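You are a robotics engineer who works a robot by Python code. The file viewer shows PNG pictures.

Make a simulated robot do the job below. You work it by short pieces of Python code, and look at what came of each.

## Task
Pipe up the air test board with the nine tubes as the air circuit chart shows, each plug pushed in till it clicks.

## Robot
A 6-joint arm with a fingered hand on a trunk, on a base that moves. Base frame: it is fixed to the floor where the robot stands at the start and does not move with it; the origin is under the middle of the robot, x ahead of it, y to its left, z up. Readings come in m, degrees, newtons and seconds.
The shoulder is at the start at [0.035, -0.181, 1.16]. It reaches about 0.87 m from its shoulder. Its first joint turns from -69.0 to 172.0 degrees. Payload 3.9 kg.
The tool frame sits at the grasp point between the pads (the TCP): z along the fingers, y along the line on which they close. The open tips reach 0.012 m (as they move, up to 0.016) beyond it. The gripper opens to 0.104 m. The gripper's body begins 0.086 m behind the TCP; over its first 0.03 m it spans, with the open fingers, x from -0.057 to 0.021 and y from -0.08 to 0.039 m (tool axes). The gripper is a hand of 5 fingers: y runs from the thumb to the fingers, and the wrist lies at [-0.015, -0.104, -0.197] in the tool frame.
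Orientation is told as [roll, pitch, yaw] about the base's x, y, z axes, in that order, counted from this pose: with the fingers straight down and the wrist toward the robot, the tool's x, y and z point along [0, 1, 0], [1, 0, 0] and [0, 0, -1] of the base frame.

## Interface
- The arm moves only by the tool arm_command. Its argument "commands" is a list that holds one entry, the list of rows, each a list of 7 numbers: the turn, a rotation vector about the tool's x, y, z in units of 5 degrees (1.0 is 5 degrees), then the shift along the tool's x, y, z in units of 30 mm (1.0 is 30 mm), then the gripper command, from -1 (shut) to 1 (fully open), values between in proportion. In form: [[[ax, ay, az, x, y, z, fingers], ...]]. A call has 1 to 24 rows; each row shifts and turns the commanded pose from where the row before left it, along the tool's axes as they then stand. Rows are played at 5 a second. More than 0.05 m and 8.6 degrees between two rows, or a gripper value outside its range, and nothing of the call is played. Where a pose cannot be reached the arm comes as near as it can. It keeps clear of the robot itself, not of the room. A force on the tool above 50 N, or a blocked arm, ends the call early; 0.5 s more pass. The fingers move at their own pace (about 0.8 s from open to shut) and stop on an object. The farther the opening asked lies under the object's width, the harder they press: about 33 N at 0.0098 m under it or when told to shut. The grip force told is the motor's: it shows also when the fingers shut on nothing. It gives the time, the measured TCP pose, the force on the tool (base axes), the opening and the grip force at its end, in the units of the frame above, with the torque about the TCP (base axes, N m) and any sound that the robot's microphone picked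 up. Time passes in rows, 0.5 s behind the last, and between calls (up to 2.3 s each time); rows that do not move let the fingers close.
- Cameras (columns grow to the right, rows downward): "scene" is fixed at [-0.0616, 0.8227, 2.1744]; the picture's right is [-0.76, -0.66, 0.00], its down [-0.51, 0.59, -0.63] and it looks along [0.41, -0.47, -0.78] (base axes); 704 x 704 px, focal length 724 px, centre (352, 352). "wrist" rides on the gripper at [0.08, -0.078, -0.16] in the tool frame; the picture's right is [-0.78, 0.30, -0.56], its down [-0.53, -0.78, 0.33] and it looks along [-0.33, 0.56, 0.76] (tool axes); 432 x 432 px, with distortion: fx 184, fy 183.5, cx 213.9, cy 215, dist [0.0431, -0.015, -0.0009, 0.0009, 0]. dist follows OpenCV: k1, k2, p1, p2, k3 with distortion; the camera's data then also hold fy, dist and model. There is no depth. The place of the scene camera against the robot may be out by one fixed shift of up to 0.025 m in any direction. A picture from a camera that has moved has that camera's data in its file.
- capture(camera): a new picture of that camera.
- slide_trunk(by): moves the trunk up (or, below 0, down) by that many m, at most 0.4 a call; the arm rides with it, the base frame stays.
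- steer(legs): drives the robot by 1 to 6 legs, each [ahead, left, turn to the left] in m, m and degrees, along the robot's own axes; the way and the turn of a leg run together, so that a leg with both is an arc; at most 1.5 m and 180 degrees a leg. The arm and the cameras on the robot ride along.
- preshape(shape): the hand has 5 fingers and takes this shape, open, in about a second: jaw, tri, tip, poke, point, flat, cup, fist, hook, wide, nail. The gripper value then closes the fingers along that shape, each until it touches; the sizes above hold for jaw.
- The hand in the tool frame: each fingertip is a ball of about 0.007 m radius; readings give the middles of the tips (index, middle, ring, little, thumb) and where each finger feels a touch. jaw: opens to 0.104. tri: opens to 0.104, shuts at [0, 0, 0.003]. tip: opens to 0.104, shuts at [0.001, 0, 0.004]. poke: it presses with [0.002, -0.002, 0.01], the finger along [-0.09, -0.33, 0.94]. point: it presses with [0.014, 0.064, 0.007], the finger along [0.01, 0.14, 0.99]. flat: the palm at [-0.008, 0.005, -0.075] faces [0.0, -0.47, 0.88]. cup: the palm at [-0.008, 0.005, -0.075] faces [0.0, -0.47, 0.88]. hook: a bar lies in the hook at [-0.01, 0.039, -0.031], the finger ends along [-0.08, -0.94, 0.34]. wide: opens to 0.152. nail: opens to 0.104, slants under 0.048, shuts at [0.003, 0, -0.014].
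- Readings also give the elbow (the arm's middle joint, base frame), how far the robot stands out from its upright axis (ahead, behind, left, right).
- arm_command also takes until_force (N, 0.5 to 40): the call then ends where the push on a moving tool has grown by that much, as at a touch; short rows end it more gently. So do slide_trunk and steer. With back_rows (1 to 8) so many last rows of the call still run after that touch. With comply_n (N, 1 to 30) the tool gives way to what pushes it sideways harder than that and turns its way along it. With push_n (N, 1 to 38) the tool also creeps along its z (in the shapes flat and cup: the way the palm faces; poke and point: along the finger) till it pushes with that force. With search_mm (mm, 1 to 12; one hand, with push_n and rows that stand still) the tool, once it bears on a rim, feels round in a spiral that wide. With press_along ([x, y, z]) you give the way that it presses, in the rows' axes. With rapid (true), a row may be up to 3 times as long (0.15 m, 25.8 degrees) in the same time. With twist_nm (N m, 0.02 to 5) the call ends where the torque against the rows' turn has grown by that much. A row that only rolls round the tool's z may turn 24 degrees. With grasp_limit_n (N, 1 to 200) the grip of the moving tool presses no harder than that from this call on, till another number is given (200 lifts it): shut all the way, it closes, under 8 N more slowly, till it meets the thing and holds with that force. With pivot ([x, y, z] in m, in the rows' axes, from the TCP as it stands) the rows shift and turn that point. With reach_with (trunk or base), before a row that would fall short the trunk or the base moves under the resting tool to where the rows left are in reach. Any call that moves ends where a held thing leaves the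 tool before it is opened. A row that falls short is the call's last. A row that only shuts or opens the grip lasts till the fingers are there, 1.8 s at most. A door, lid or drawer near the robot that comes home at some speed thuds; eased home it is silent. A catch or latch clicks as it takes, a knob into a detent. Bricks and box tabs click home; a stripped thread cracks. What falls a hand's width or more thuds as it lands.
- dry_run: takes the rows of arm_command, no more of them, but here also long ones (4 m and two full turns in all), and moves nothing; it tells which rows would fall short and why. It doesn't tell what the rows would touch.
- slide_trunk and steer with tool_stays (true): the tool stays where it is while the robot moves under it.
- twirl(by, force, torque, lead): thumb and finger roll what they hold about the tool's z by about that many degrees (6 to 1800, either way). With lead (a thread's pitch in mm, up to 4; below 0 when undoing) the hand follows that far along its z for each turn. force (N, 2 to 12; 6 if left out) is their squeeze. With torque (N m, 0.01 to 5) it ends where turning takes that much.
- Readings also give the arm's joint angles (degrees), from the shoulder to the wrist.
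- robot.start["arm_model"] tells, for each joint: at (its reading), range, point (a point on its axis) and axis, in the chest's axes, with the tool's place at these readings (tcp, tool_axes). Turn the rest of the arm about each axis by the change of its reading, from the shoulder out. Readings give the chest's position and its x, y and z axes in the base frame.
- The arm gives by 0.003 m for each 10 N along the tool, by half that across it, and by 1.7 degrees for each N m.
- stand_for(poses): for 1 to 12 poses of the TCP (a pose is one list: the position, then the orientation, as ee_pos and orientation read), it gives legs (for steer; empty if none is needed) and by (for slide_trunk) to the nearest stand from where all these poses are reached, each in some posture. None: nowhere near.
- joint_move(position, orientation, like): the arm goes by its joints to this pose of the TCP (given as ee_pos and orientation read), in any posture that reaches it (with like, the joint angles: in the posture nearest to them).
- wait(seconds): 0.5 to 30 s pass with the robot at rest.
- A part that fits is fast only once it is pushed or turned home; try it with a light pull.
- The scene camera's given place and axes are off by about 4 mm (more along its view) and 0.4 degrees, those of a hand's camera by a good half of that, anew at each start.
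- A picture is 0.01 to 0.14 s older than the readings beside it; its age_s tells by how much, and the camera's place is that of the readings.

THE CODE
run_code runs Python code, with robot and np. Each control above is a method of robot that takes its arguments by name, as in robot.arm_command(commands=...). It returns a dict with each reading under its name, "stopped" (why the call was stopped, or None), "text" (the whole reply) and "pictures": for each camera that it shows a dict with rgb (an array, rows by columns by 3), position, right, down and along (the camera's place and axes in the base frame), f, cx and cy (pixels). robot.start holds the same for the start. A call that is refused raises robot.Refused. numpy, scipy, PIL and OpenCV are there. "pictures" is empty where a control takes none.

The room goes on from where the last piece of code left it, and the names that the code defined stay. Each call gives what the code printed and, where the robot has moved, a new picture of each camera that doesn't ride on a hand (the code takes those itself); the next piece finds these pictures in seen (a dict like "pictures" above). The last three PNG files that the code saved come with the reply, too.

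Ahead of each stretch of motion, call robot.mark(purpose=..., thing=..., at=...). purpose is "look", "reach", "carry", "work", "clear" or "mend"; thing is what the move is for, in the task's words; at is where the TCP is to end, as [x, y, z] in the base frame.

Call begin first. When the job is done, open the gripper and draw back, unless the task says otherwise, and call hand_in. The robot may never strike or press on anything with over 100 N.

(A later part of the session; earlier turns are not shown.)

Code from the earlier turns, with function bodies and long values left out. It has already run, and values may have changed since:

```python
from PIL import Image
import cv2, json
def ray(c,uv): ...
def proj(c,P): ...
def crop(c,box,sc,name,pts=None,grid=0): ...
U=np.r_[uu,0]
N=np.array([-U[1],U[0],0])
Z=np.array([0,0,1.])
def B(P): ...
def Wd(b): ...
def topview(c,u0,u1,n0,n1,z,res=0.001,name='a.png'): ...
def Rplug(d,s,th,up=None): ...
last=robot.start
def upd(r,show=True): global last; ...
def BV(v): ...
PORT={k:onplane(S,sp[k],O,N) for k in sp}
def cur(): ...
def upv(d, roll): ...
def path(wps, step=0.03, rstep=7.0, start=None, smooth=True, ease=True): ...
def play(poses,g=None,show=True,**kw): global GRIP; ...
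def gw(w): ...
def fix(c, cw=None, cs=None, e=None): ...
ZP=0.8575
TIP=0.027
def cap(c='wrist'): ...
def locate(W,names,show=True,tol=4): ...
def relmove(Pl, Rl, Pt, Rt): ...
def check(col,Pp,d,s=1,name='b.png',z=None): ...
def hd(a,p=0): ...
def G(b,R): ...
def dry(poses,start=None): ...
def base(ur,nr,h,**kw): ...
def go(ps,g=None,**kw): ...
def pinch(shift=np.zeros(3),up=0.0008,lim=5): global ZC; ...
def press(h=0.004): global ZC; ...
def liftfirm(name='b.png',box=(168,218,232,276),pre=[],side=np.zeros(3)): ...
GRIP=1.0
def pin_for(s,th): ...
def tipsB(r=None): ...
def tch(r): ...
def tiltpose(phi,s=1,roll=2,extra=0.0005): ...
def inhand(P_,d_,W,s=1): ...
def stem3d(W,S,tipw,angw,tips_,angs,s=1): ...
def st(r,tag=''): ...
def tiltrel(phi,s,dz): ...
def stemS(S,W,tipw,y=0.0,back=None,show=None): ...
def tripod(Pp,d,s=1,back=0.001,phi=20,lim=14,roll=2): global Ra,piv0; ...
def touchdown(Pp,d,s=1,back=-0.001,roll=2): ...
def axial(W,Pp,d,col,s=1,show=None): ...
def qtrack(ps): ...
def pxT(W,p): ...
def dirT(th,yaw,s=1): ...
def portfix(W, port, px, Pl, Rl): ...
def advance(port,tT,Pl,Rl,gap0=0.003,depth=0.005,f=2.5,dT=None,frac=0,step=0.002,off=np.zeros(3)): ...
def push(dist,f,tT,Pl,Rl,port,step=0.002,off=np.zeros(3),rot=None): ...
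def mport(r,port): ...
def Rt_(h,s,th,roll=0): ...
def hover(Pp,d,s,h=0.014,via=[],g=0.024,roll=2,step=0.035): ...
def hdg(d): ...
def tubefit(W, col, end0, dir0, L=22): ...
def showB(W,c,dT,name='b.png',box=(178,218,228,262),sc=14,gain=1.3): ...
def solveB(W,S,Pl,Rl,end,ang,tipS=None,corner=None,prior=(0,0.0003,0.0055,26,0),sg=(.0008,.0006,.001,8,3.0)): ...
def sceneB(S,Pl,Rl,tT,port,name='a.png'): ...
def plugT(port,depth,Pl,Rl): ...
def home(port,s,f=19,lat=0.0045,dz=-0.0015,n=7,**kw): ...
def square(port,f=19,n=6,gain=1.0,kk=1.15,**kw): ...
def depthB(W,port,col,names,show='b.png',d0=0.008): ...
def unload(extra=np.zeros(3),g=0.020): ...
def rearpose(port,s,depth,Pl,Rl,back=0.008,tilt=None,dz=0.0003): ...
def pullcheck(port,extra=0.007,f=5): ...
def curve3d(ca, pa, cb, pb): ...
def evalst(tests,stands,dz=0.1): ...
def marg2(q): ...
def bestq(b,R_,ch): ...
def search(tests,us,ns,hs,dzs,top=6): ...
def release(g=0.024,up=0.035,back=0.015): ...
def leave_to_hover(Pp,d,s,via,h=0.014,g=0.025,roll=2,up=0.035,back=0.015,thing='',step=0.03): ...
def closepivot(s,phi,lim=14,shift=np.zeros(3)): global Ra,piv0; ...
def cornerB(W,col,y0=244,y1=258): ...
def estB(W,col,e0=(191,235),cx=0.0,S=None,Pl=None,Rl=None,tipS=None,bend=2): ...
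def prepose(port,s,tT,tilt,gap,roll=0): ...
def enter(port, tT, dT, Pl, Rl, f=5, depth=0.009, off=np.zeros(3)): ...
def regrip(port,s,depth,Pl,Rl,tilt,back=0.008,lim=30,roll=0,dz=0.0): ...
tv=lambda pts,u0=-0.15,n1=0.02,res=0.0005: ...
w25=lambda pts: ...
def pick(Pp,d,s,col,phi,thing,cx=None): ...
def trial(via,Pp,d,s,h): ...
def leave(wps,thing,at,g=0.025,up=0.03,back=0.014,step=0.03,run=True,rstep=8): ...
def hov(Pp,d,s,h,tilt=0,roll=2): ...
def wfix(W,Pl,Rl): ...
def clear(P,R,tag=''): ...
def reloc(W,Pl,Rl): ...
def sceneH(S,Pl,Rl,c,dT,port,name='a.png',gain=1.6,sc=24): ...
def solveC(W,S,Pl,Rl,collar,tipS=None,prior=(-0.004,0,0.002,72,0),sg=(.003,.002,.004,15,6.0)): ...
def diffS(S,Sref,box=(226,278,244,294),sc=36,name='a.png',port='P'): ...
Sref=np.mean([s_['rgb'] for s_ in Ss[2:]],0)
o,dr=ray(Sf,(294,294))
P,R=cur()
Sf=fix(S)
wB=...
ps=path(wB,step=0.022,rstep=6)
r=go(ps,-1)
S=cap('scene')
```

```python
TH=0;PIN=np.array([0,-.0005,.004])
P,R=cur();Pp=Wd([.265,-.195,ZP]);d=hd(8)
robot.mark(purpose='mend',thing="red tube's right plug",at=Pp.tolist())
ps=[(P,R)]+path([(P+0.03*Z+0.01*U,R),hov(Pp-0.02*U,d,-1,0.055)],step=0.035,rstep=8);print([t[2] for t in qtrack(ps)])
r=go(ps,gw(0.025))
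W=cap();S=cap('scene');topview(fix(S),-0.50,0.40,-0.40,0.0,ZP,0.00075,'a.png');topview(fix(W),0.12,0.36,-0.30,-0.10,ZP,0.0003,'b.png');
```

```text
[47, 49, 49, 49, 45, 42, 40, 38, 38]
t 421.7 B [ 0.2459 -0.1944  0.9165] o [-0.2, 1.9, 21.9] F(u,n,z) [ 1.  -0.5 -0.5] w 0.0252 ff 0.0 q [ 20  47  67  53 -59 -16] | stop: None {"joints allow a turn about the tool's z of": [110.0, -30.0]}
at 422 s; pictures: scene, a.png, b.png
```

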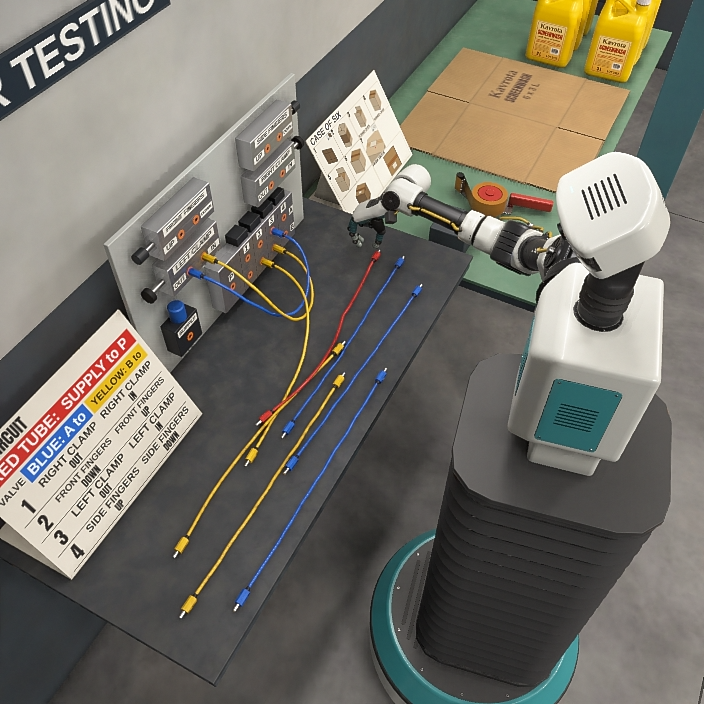

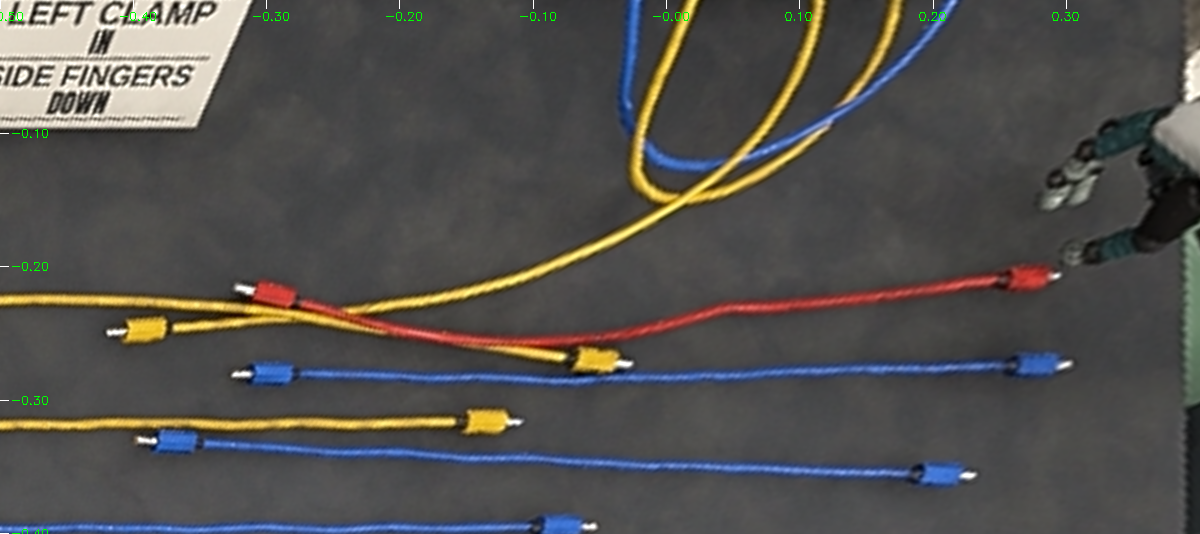

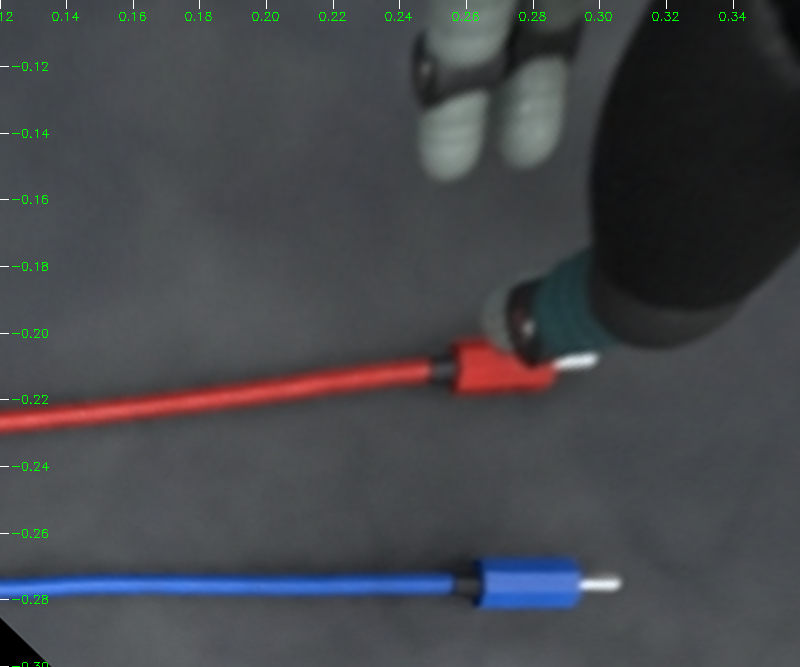

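```python
Pp=Wd([.2712,-.2095,ZP]);d=hd(3.5)
r=go(path([hov(Pp,d,-1,0.03),hov(Pp,d,-1,0.014)],step=0.02,rstep=6,ease=False),GRIP,show=False)
W,P_,d_=check('r',Pp,d,-1,name=None);print(np.round(B(P_),4),hdg(d_))
Ws=pick(P_,d_,-1,'r',24,"red tube's right plug")
```

```text
plug vs pinch: fwd -0.0020 y 0.0006 up -0.0137 yaw -1.1
[ 0.2683 -0.2092  0.8575] 2.146817538803247
touch z 0.8630 w 25.6 ff 0.0 F [-0.7 -0.1  0.5] stopped in row 4: the force on the tool changed by 
   tips [[8.8, 19.1, 3.8], [-9.4, 20.4, 4.0], [-0.5, -21.0, 2.4]] touch [[1.1, 0.9, 8.7], None, None]
   in hand c [ 1.6 -1.5  5.6] theta 0.1 yaw -0.4 world pitch 0.0
close z 0.8623 w 10.5 ff 4.9 F [ 0.5 -0.6 -0.3]  
   tips [[8.2, 12.1, 4.0], [-8.0, 12.1, 4.0], [0.3, -14.3, 3.6]] touch [[1.0, -4.5, 2.0], [-0.3, -4.7, -0.1], [-0.3, 5.4, -0.6]]
pivot z 0.8662 w 10.1 ff 5.0 F [-0.6  0.1 -0.6]  
   tips [[8.3, 12.0, 3.8], [-9.6, 12.5, 3.9], [0.3, -14.3, 3.6]] touch [[1.6, -4.2, 2.9], [0.5, -5.0, -0.6], [-0.2, 6.1, -1.5]]
firm z 0.8719 w 9.2 ff 12.7 F [ 0.2 -0.6 -0.6]  
   tips [[9.0, 10.9, 3.5], [-8.1, 12.5, 4.4], [0.4, -11.6, 3.3]] touch [[-0.3, -2.9, -0.6], [0.0, -6.6, 0.6], [-0.8, 4.9, 0.0]]
at 428 s; pictures: scene, a.png, b.png
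```

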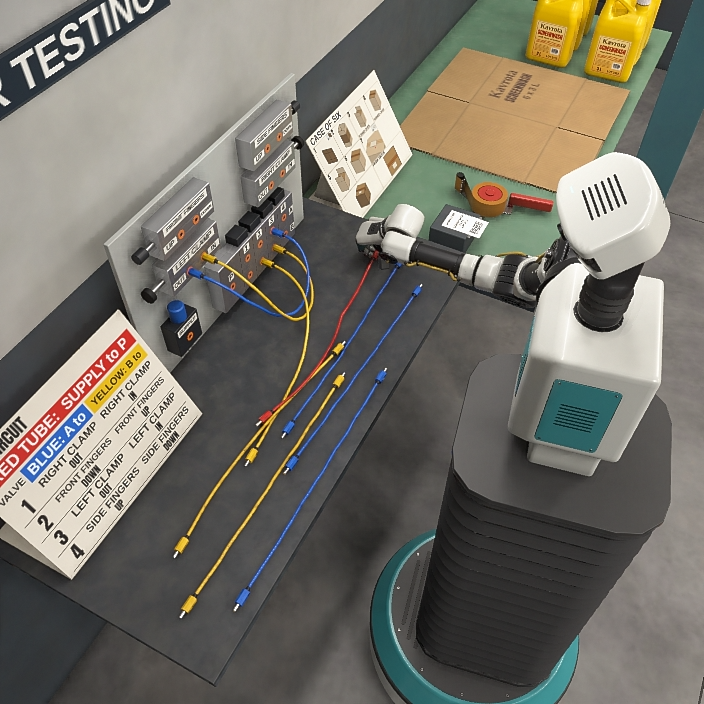

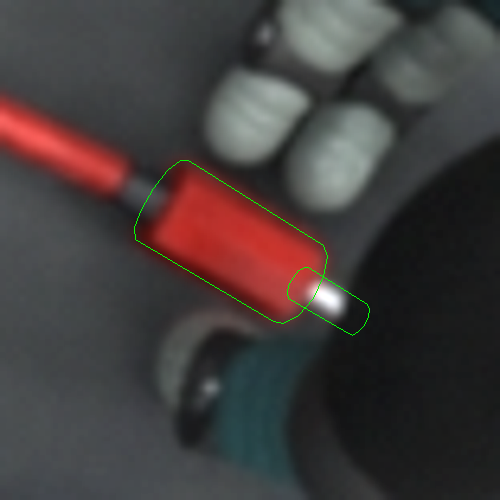

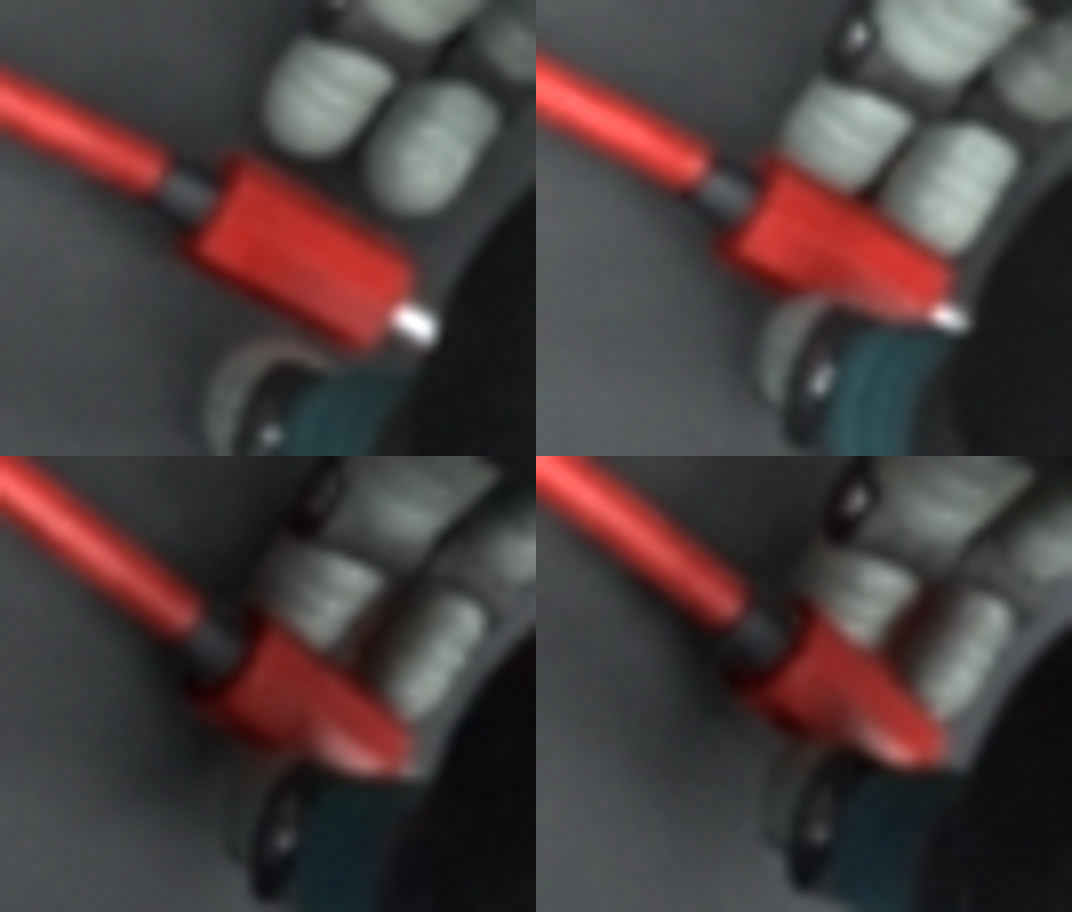

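```python
W=Ws[-1];e=tubefit(W,'r',(190,236),(-1,-0.8));co=cornerB(W,'r');print(e,co)
c,dT=solveB(W,None,None,None,e[0],e[1],None,co,prior=(0.0,0.0,0.005,22,0),sg=(.0012,.0008,.001,10,3.0))
TH=30;PIN=np.array([.001,-.001,.006]);tT=c+TIP*dT
Pq,Rq=prepose('P',-1,tT,30,0.012,0)
wps=[G((.26,-.205,.91),Rt_(8,-1,26,2)),G((.19,-.175,1.0),Rt_(28,-1,27,2)),G((.08,-.125,1.025),Rt_(55,-1,28,1)),G((-.025,-.085,1.01),Rt_(80,-1,29,0)),(Pq+0.02*Z-0.010*N,Rq),(Pq,Rq)]
ps=path(wps,step=0.023,rstep=5.5);mg=[t[2] for t in qtrack(ps)];print(len(ps),mg)
if min(mg)>3:
    robot.mark(purpose='carry',thing="red tube's plug to port P",at=Pq.tolist())
    r=go(ps,-1,show=False);st(r)
    W=cap();Pl,Rl=locate(W,['1A','1B','SUP'],tol=7)
    e=tubefit(W,'r',(190,236),(-1,-0.8),L=12);co=cornerB(W,'r');print(e,co)
    c,dT=solveB(W,None,None,None,e[0],e[1]+2,None,co,prior=(0.0,0.0,0.005,22,0),sg=(.0012,.0008,.001,10,3.0));tT=c+TIP*dT
    print('tip-port',np.round(BV(Pl+Rl@tT-PORT['P'])*1000,1))
    showB(W,c,dT,gain=1.6);S=cap('scene');sceneH(S,Pl,Rl,c,dT,'P',gain=1.5)
```

```text
(array([189.8407, 234.1178]), np.float64(38.167426111469375), array([0.0244, 6.5552])) 215.8125
c [0.7 0.  5.3] theta 19.9 yaw 1.4 tip [-24.6   0.7  14.4] res [-0.1  0.1  0.8  0.4]
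23 [42, 44, 43, 42, 41, 41, 40, 41, 42, 44, 45, 43, 42, 40, 39, 38, 37, 36, 36, 34, 24, 10, -5]
at 428 s; pictures: none, as the robot has not moved
```

```python
wps=[G((.26,-.205,.91),Rt_(8,-1,26,2)),G((.19,-.175,1.0),Rt_(28,-1,27,2)),G((.08,-.125,1.03),Rt_(55,-1,28,1)),G((-.025,-.08,1.03),Rt_(80,-1,29,0)),(Pq+0.07*Z-0.002*N,Rq)]
ps=path(wps,step=0.023,rstep=5.5);mg=[t[2] for t in qtrack(ps)];print(len(ps),mg)
if min(mg)>3:
    robot.mark(purpose='carry',thing="red tube's plug to port P",at=Pq.tolist())
    r=go(ps,-1,show=False);st(r)
    if not r['stopped']:
        r=upd(robot.slide_trunk(by=-0.07));st(r)
    W=cap();Pl,Rl=locate(W,['1A','1B','SUP'],tol=7)
    e=tubefit(W,'r',(190,236),(-1,-0.8),L=12);co=cornerB(W,'r');print(e,co)
    c,dT=solveB(W,None,None,None,e[0],e[1]+2,None,co,prior=(0.0,0.0,0.005,22,0),sg=(.0012,.0008,.001,10,3.0));tT=c+TIP*dT
    print('tip-port',np.round(BV(Pl+Rl@tT-PORT['P'])*1000,1))
    showB(W,c,dT,gain=1.6);S=cap('scene');sceneH(S,Pl,Rl,c,dT,'P',gain=1.5)
```

```text
22 [42, 44, 43, 42, 41, 41, 40, 41, 42, 44, 45, 43, 42, 40, 38, 37, 35, 34, 33, 34, 28, 22]
 z 1.0187 w 10.1 ff 13.1 F [-0.5  0.8  0. ]  
   tips [[8.7, 12.4, 2.9], [-9.1, 12.2, 3.9], [-0.6, -11.8, 3.4]] touch [[-0.5, -4.2, 0.1], [-0.3, -5.1, 2.6], [0.6, 4.7, -1.1]]
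t 435.7 B [-0.0697 -0.0431  0.9504] o [-30.1, 0.3, 103.8] F(u,n,z) [ 0.2  0.1 -0.1] w 0.01 ff 12.9 q [ 55  17  53  47 -80 -97] | stop: None {'touch': [[0.0085, 0.0068, 0.0028], [-0.0056, 0.0082, 0.0097], None, None, [0.0003, -0.0074, 0.0027]]}
 z 0.9504 w 10.0 ff 12.9 F [ 0.2  0.1 -0.1]  
   tips [[8.7, 12.4, 2.9], [-8.8, 9.7, 2.9], [-0.3, -12.1, 2.5]] touch [[-0.2, -5.6, -0.1], [3.2, -1.5, 6.8], [0.6, 4.7, 0.2]]
1A ([2.11, -0.46], np.float64(1.11)); 1B ([2.01, -0.49], np.float64(1.11)); SUP ([0.68, 0.4], np.float64(1.47)); 
loc-read [-0.0001 -0.0011 -0.0017] rms px 0.15
(array([194.7978, 236.4175]), np.float64(52.863299914372966), array([0.019, 6.069])) 207.6875
c [ 3.5 -0.8  6.9] theta 46.9 yaw 6.4 tip [-14.8   2.2  26.5] res [-0.3 -0.1  1.7  2.2]
tip-port [ -2.1 -18.1 -18. ]
at 437 s; pictures: scene, b.png, a.png
```

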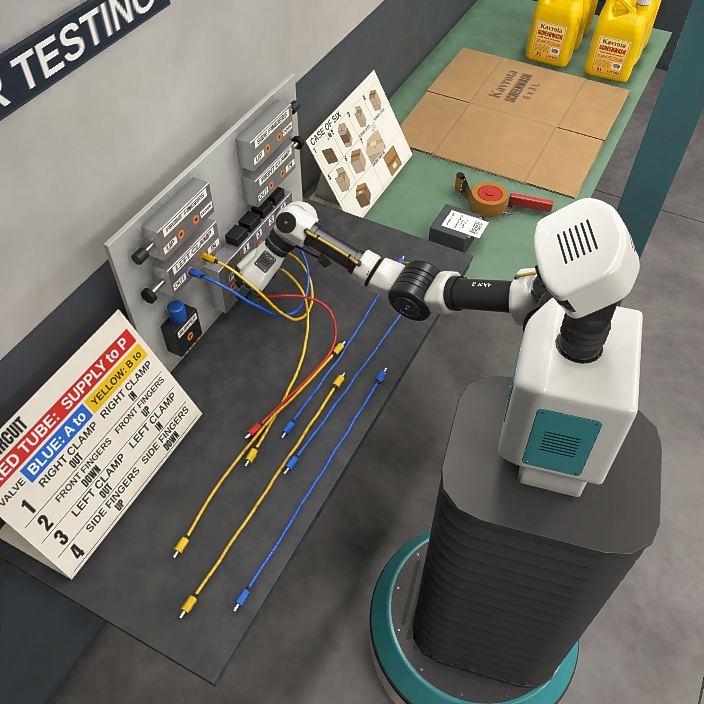

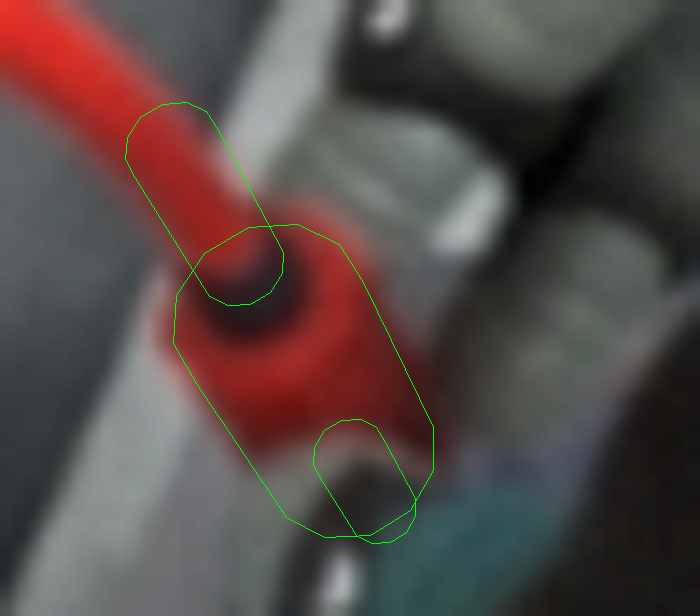

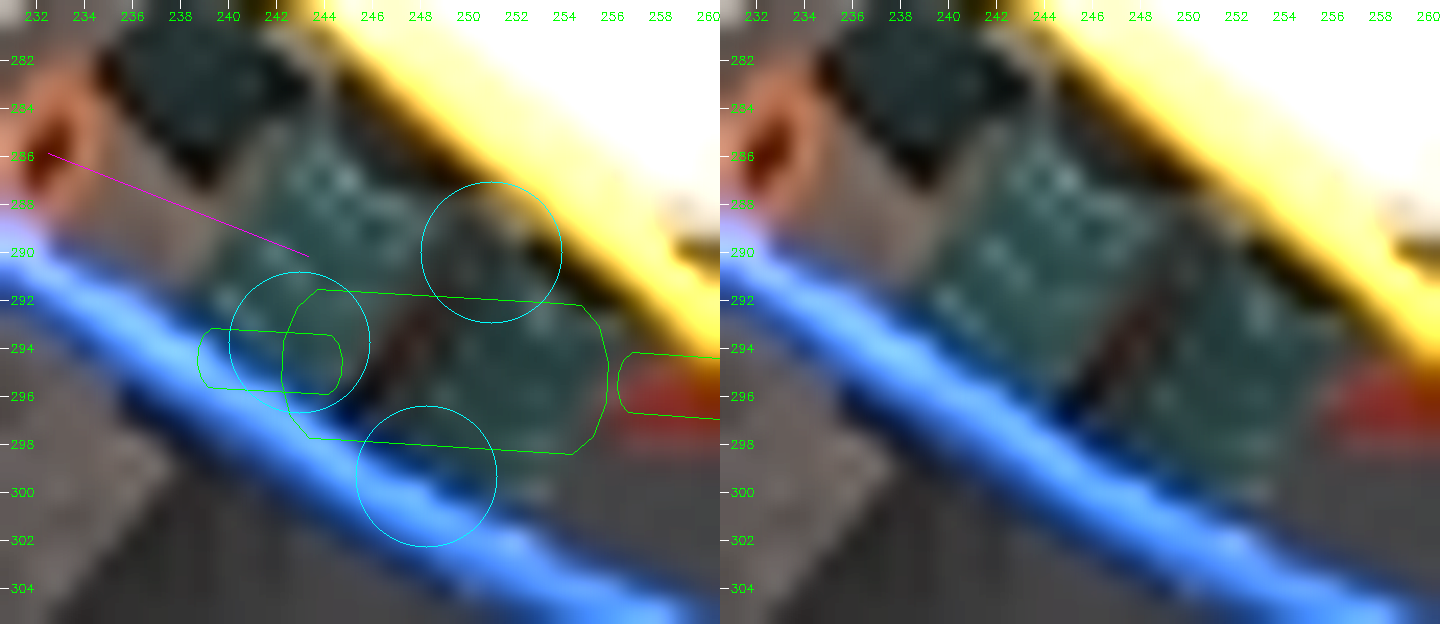

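```python
def redness(p,col):
    p=p.astype(np.float32)+6;r_,g_,b_=p[...,0],p[...,1],p[...,2];t=r_+g_+b_
    return {'r':(r_-np.maximum(g_,b_))/t,'y':(np.minimum(r_,g_*1.2)-b_)/t,'b':(b_-np.maximum(r_,g_))/t}[col]
def corner2(W,col,y0=244,y1=256):
    g=cv2.resize(redness(W['rgb'][y0:y1,200:226],col),None,fx=8,fy=8,interpolation=cv2.INTER_CUBIC)
    ref=np.percentile(g[g>0.3*g.max()],60);xs=np.where((g>0.42*ref).any(0))[0];return 200+(xs.max()+.5)/8-.5
print('corner now',corner2(W,'r'),'at pick',corner2(Ws[-1],'r'))
def est2(col,e0,pr,bend=3):
    W=cap();e=tubefit(W,col,e0,(-0.7,-1),L=10);co=corner2(W,col);print('   end',np.round(e[0],1),'ang %.1f corner %.1f'%(e[1],co),end=' ')
    c,dT=solveB(W,None,None,None,e[0],e[1]+bend,None,co,prior=pr,sg=(.001,.0007,.001,10,2.5));return W,e[0],c,dT
W,e0,c,dT=est2('r',(195,236.5),(0.0012,-0.0003,0.0065,40,5));tT=c+TIP*dT
Pl,Rl=locate(W,['1A','1B','SUP'],tol=7,show=False);th=np.degrees(np.arctan2(dT[2],-dT[0]))
if 30<th<56:
    Pq,Rq=prepose('P',-1,tT,min(th-2,46),0.005,0);Pq,Rq=relmove(Pl,Rl,Pq,Rq)
    r=play(path([(Pq,Rq)],step=0.012,rstep=7,ease=False),-1,show=False);st(r)
    Wb=W;W,e0,c,dT=est2('r',e0,(0.0012,-0.0003,0.0065,th+2,5));tT=c+TIP*dT
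    Pl,Rl=locate(W,['1A','1B','SUP'],tol=7,show=False);print('tip-port',np.round(BV(Pl+Rl@tT-PORT['P'])*1000,1),np.round(BV(Rl@dT),2))
    Sb=cap('scene');Plb,Rlb=Pl,Rl;sceneH(Sb,Pl,Rl,c,dT,'P','c.png',gain=1.5);im1=showB(W,c,dT,None,gain=1.6)
    if last['grip_width']>0.004 and not r['stopped']:
        robot.mark(purpose='work',thing="red tube's plug into port P",at=(PORT['P']-0.02*N).tolist())
        Pl,Rl=enter('P',tT,dT,Pl,Rl,f=5,depth=0.010,off=0.001*Z)
        W=cap();Pl,Rl=locate(W,['1A','1B','SUP'],tol=7,show=False);print('tip-port',np.round(BV(Pl+Rl@tT-PORT['P'])*1000,1))
        Image.fromarray(np.hstack([im1,showB(W,c,dT,None,gain=1.6)])).save('b.png');S=cap('scene');diffS(S,Sref)
```

```text
corner now 208.9375 at pick 215.8125
   end [196.1 239.5] ang 62.1 corner 205.2 c [ 3.7 -1.4  8.8] theta 55.1 yaw 10.0 tip [-11.6   3.3  30.6] res [-0.2 -0.3  1.2  2.3]

 z 0.9646 w 0.2 ff 5.3 F [ 0.9 -0.6 -0.2] stopped in row 3: the held thing left the tool; th 
   tips [[8.7, 6.3, 4.2], [-9.6, 3.5, 4.2], [0.5, -6.4, 3.3]] touch [None, None, None]
   end [196.  238.4] ang 55.0 corner 225.4 c [-6.6 -0.8  2.4] theta 16.9 yaw 1.5 tip [-32.5  -0.1  10.2] res [ 0.5 -1.4 -6.4 -5. ]

tip-port [ 3.3 -5.9 28.5] [-0.03  0.87  0.48]
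at 440 s; pictures: scene, c.png
```

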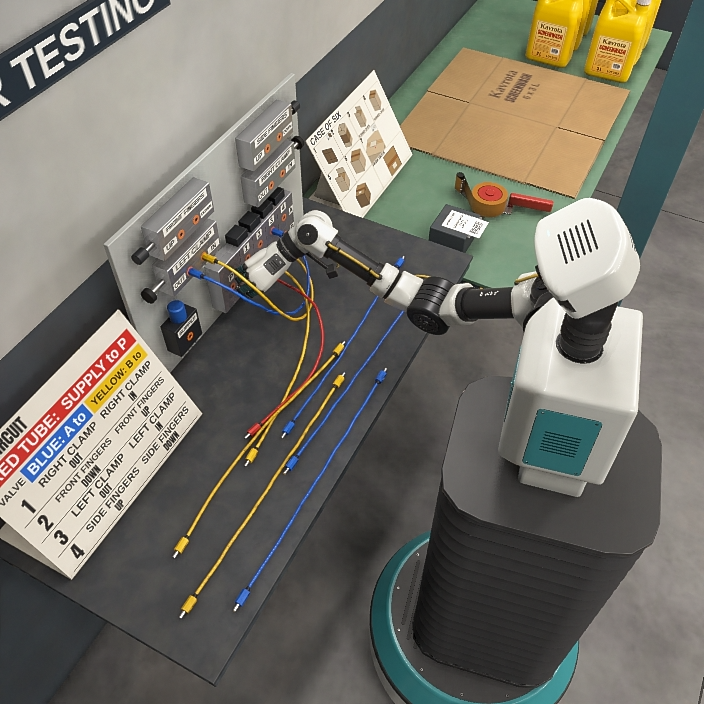

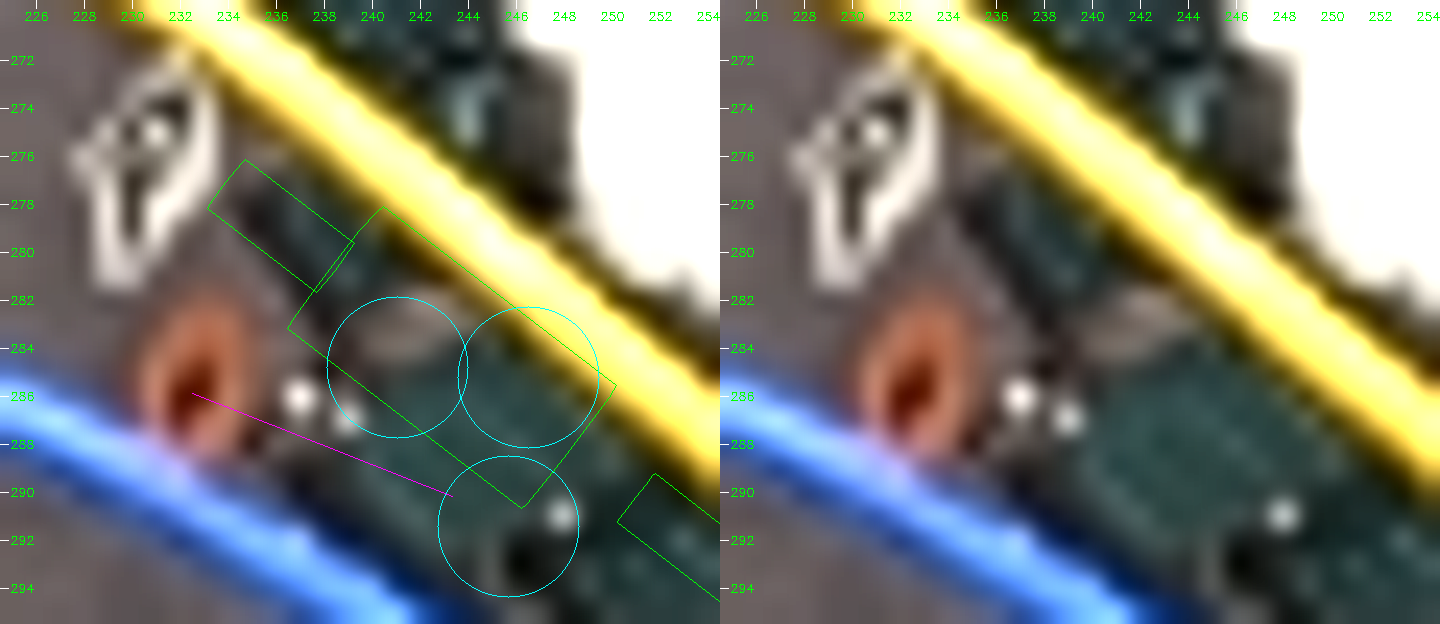

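```python
W=cap();S=cap('scene');Image.fromarray(W['rgb']).resize((864,864),Image.BICUBIC).save('c.png');crop(fix(S),(220,240,350,450),5,'a.png',grid=10);print(last.get('heard'))
```

```text
None
at 440 s; pictures: c.png, a.png
```

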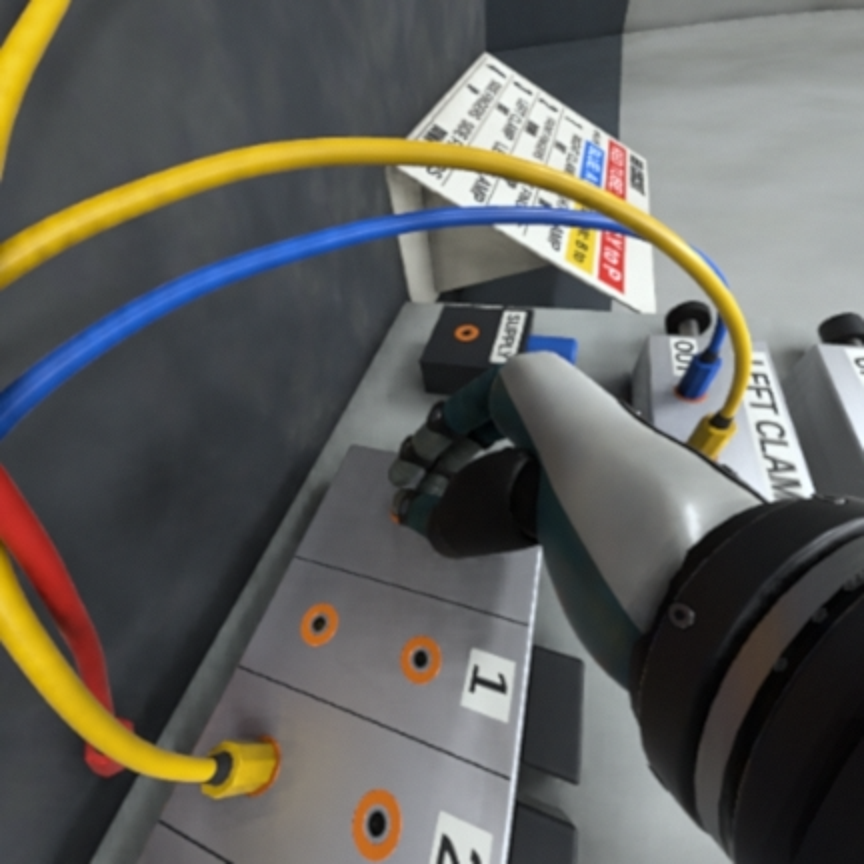

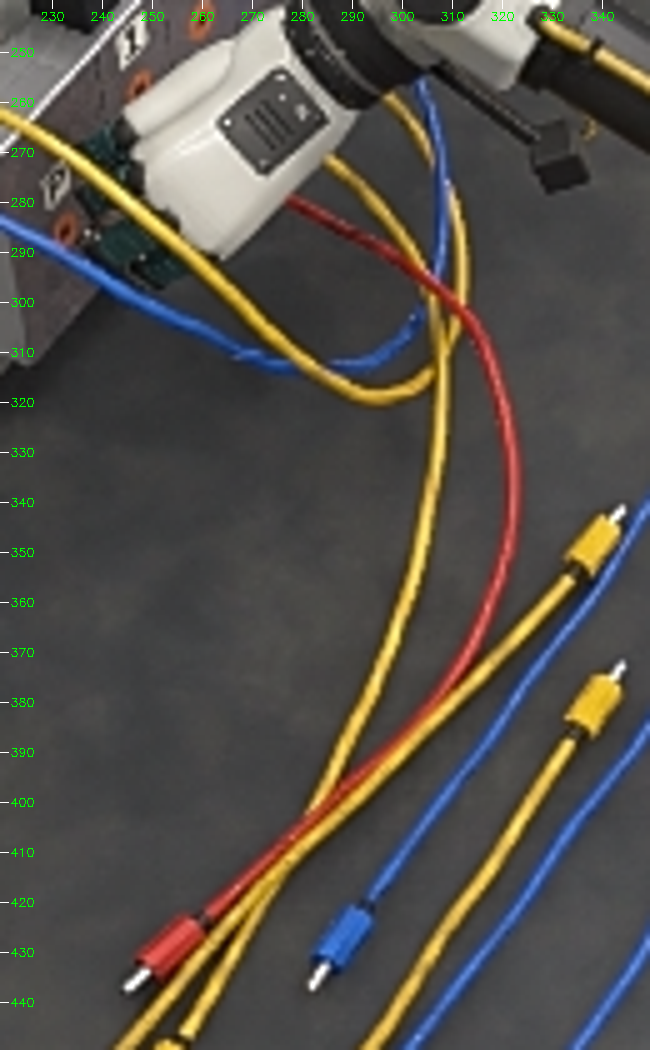

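```python
Sf=fix(S);o,dr=ray(Sf,(319.5,314))
for z in (.89,.90,.91,.92): print(np.round(B(o+dr*(z-o[2])/dr[2]),3))
Pt_=o+dr*(.905-o[2])/dr[2];dt_=hd(52,20);Rg=Rplug(dt_,-1,0,upv(dt_,0));cg=np.array([0,-0.0005,0.003]);Pg=Pt_-Rg@cg;PIN=cg.copy()
robot.mark(purpose='mend',thing="red tube whose plug slipped out",at=Pg.tolist())
P,R=cur()
ps=path([(P-0.02*N+0.025*Z,Rt_(88,-1,38)),G((-.035,-.13,1.01),Rt_(70,-1,28)),(Pg-Rg[:,2]*0.045,Rg)],step=0.03,rstep=7);print([t[2] for t in qtrack(ps)])
r=go(ps,gw(0.020))
W=cap();S=cap('scene');Pl,Rl=locate(W,['4B','SUP'],tol=6);Wf=wfix(W,Pl,Rl);Sf=fix(S)
crop(Wf,(100,160,240,300),7,'b.png',grid=10,pts=proj(Wf,np.array([Pt_+dt_*x for x in (-.02,0,.02)])));crop(Sf,(270,260,350,380),8,'a.png',grid=10);
```

```text
[-0.005 -0.194  0.89 ]
[-0.013 -0.199  0.9  ]
[-0.02  -0.204  0.91 ]
[-0.028 -0.208  0.92 ]
[41, 35, 32, 29, 27, 28, 29, 29, 30]
t 442.7 B [-0.0275 -0.2142  0.9519] o [-19.9, -0.3, 65.5] F(u,n,z) [-0.5  1.2 -0.2] w 0.02 ff 0.1 q [ 17  24 114  33 -86 -35] | stop: None {"joints allow a turn about the tool's z of": [160.0, -50.0]}
4B ([0.82, 0.57], np.float64(1.32)); SUP ([0.67, 0.6], np.float64(1.41)); 
loc-read [-0.0006 -0.0011 -0.0015] rms px 0.14
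at 443 s; pictures: scene, b.png, a.png
```

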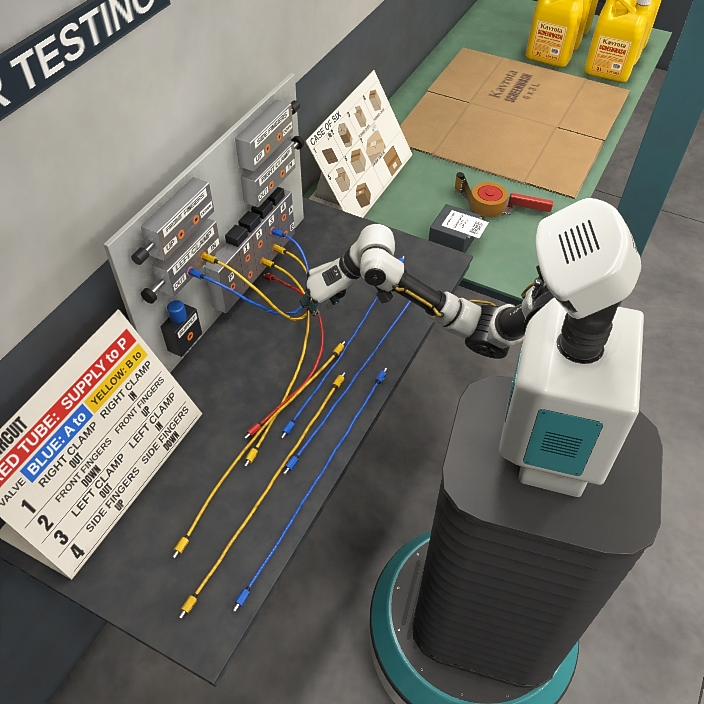

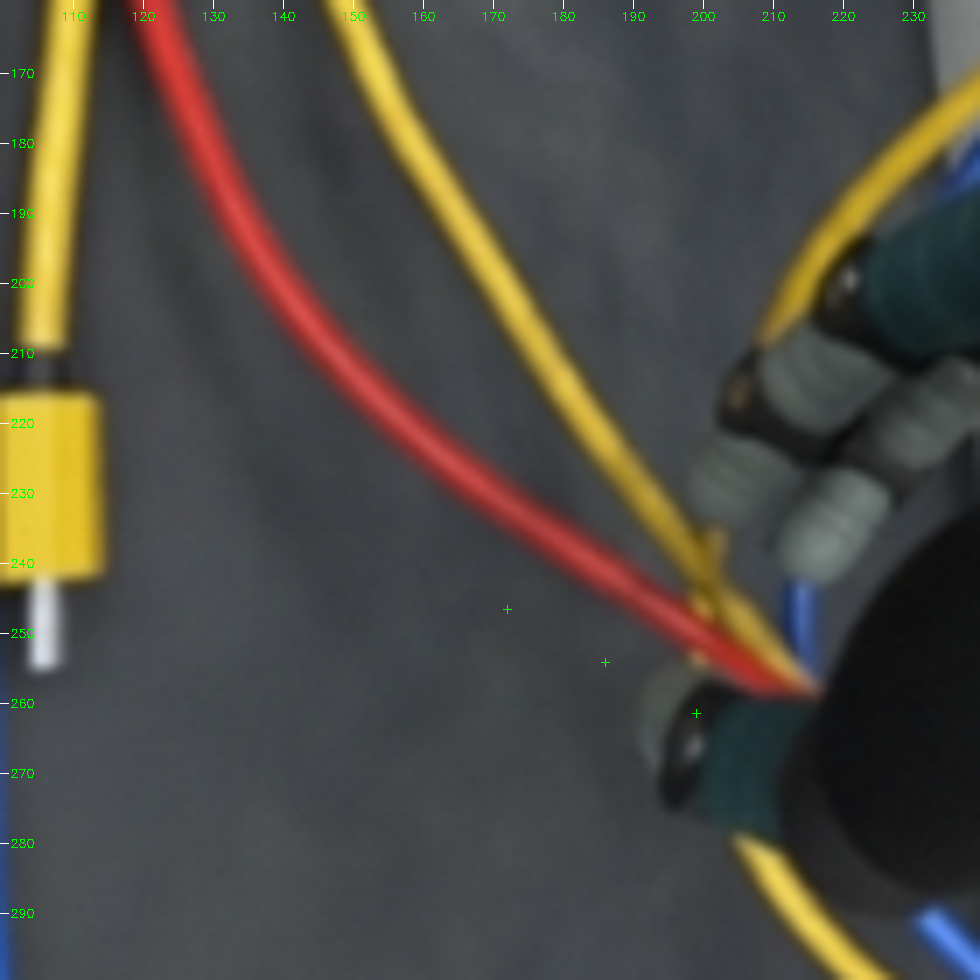

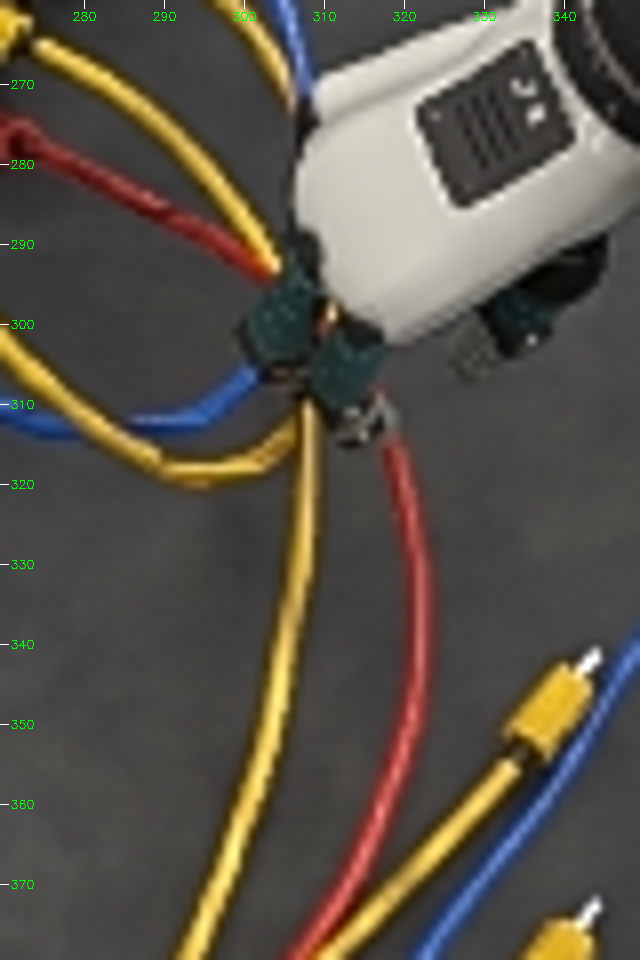

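```python
print('red');cvR=curve3d(Wf,[(198,249.5),(186,242),(175,234),(164,225.5),(153,215.5),(142,203),(132,187)],Sf,[(303,293),(311,299),(316,307),(319.5,318),(322,330),(322.3,340),(321,351),(317.5,362),(312.5,372),(305,381)])
print('y2');cvY=curve3d(Wf,[(197,235),(187,223),(177,208),(167,193),(157,177)],Sf,[(298,286),(304,294),(307,303),(308,312),(307.5,325),(305.5,340),(302,353),(297,368),(292,380)])
```

```text
red
[-0.021 -0.198  0.922] 0.1
[-0.032 -0.209  0.915] 0.3
[-0.043 -0.219  0.908] 0.3
[-0.053 -0.228  0.902] 0.2
[-0.066 -0.236  0.894] 0.0
[-0.082 -0.243  0.885] 0.1
[-0.101 -0.25   0.879] 0.1
y2
[-0.038 -0.182  0.909] 0.2
[-0.055 -0.191  0.902] 0.2
[-0.076 -0.199  0.894] 0.1
[-0.097 -0.206  0.885] 0.1
[-0.12  -0.211  0.874] 0.0
at 443 s; pictures: none, as the robot has not moved
```

```python
Pt_=cvR[2];dt_=(cvR[1]-cvR[3]);dt_/=np.linalg.norm(dt_);print(hdg(dt_),np.degrees(np.arcsin(dt_[2])))
Rg=Rplug(dt_,-1,0,upv(dt_,0));Pg=Pt_-Rg@cg;Pg,Rg=relmove(Pl,Rl,Pg,Rg)
ps=path([(Pg-Rg[:,2]*0.02,Rg),(Pg,Rg)],step=0.014,rstep=5,ease=False,smooth=False)
r=play(ps+[(Pg,Rg)],[gw(0.019)]*len(ps)+[-1],grasp_limit_n=6,show=False);st(r,'pinch')
W=cap();crop(W,(150,195,250,295),7,'b.png',grid=10);
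tp=np.array(r['fingertips']);gap=(tp[0,1]+tp[1,1])/2-tp[4,1];print(gap)
wB=[G((-.07,-.245,.925),Rt_(42,-1,24)),G((-.085,-.265,0.99),Rt_(40,-1,25)),G((-.09,-.275,1.04),Rt_(35,-1,25))]
ps=path(wB,step=0.02,rstep=6);print([t[2] for t in qtrack(ps)],dry(ps)[:100])
```

```text
41.648240979436174 24.280279568679816
pinch z 0.9105 w 0.0 ff 6.0 F [-1.   0.2  0.9]  
   tips [[10.2, 2.9, 4.1], [-8.4, 3.8, 5.1], [0.1, -13.9, 3.9]] touch [None, None, None]
0.017249999999999998
[30, 28, 25, 23, 21, 18, 15, 11, 8, 7] every row is in reach
fingertips at the last pose, as now bent (base frame): [[0.663, 0.059, 1.036],
at 445 s; pictures: scene, b.png
```

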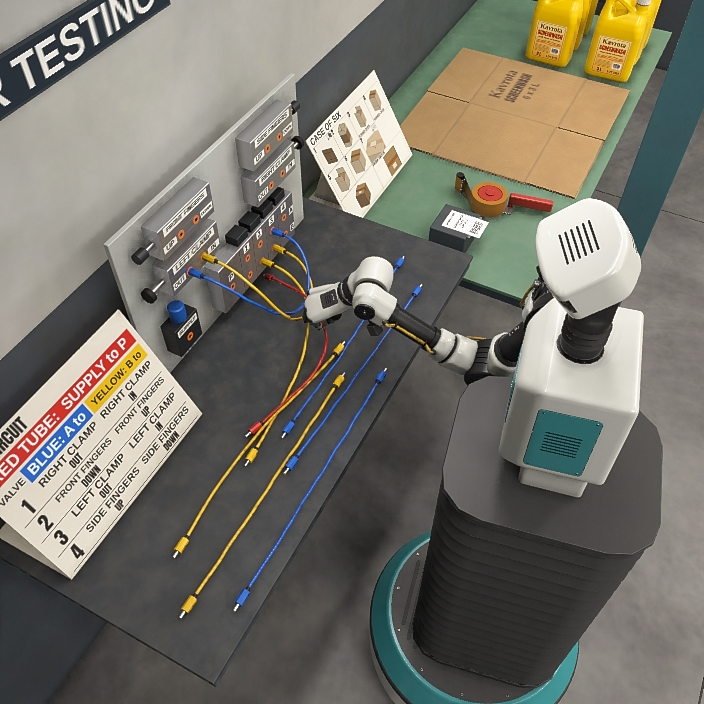

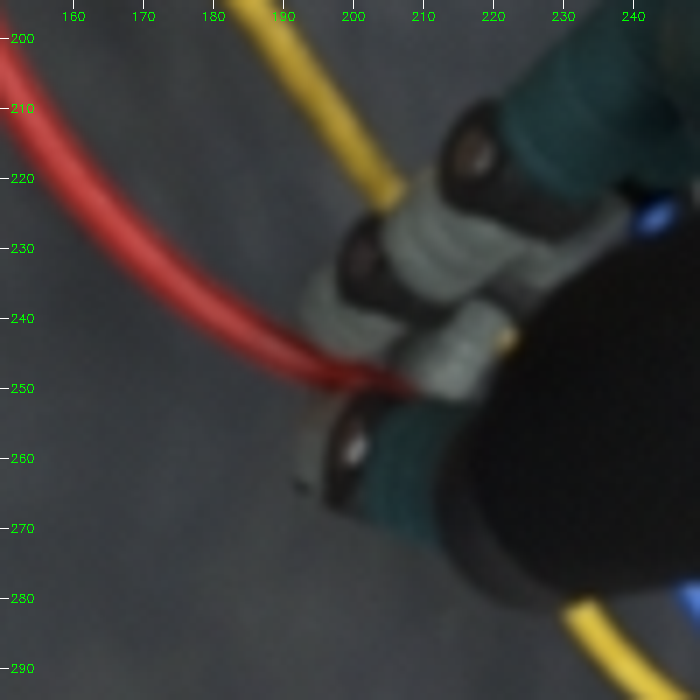

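```python
r=go(ps,-1,grasp_limit_n=7,show=False);st(r)
r=upd(robot.slide_trunk(by=0.07))
S=cap('scene');crop(fix(S),(230,225,390,445),5,'a.png',grid=10);
```

```text
z 1.0433 w 0.0 ff 6.7 F [ 0.4  0.5 -1.3]  
   tips [[9.7, 3.9, 4.8], [-7.5, 5.9, 6.7], [1.2, -12.3, 4.9]] touch [None, None, None]
t 449.2 B [-0.0929 -0.2745  1.1119] o [-25.0, 0.2, 49.0] F(u,n,z) [0.3 0.1 0.1] w 0.0 ff 6.6 q [  25   -9  126  -12 -107  -41] | stop: None {}
at 449 s; pictures: scene, a.png
```

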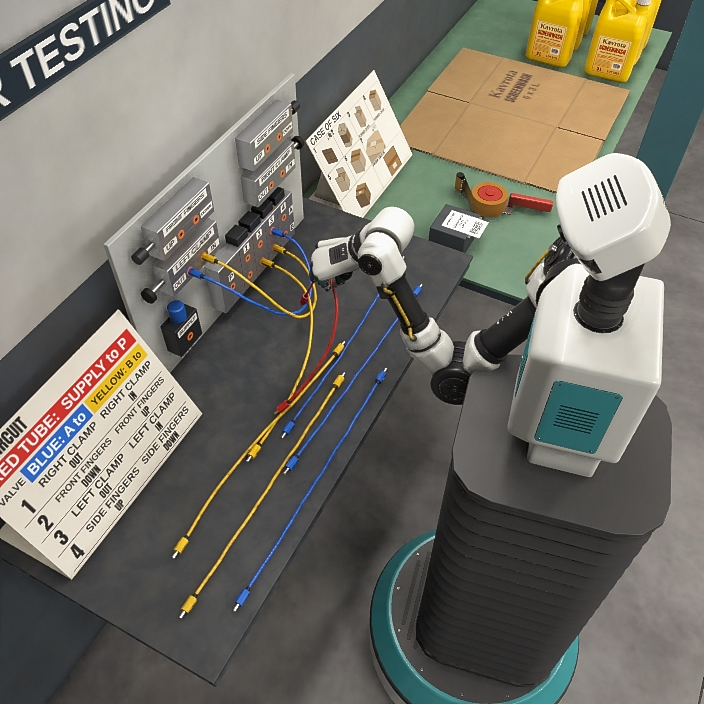

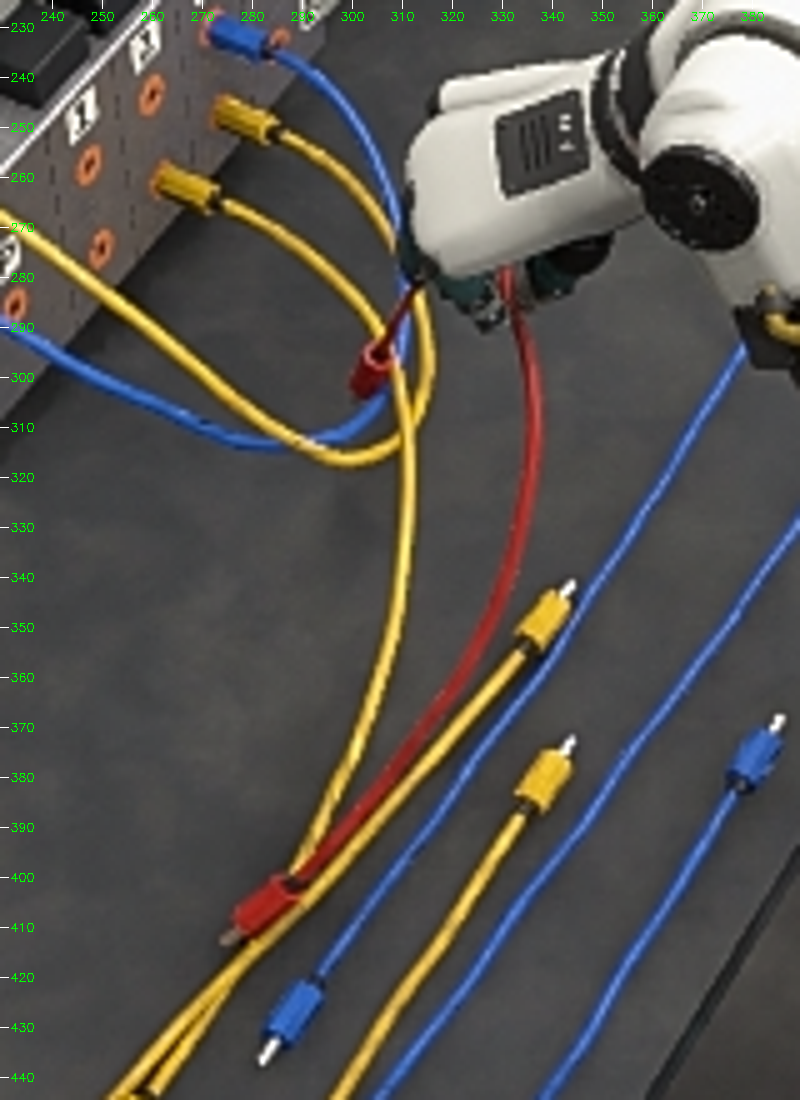

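```python
print(last['trunk travel left (down, up)'])
res_=[]
for u_,n_ in ((-.08,-.27),(-.06,-.26),(-.09,-.25)):
  for h in (20,30,40):
    for t in (25,35,45):
      for ro in (0,-15,-30):
        ps=path([G((u_,n_,1.15),Rt_(h,-1,t,ro))],step=0.02,rstep=6);tr=qtrack(ps);q=tr[-1][0]
        if tr[-1][1]<0.5: res_.append((min(q[1]+13,142-q[2],q[4]+114),u_,n_,h,t,ro,q))
res_.sort(reverse=True)
for x in res_[:8]: print(x)
```

```text
[-0.438, 0.019]
(9, -0.09, -0.25, 40, 25, -15, [22, 6, 133, 10, -97, -27])
(8, -0.06, -0.26, 30, 25, -15, [21, 6, 134, 1, -98, -23])
(8, -0.06, -0.26, 20, 25, -15, [23, -5, 131, -16, -96, -25])
(8, -0.09, -0.25, 40, 35, -15, [20, -5, 133, -6, -91, -42])
(8, -0.09, -0.25, 30, 25, -15, [24, -5, 130, -8, -97, -30])
(7, -0.06, -0.26, 40, 35, 0, [27, -2, 128, -8, -107, -47])
(7, -0.06, -0.26, 30, 35, -15, [19, -6, 133, -15, -90, -37])
(7, -0.08, -0.27, 30, 25, -15, [21, -3, 135, -6, -99, -29])
at 449 s; pictures: none, as the robot has not moved
```

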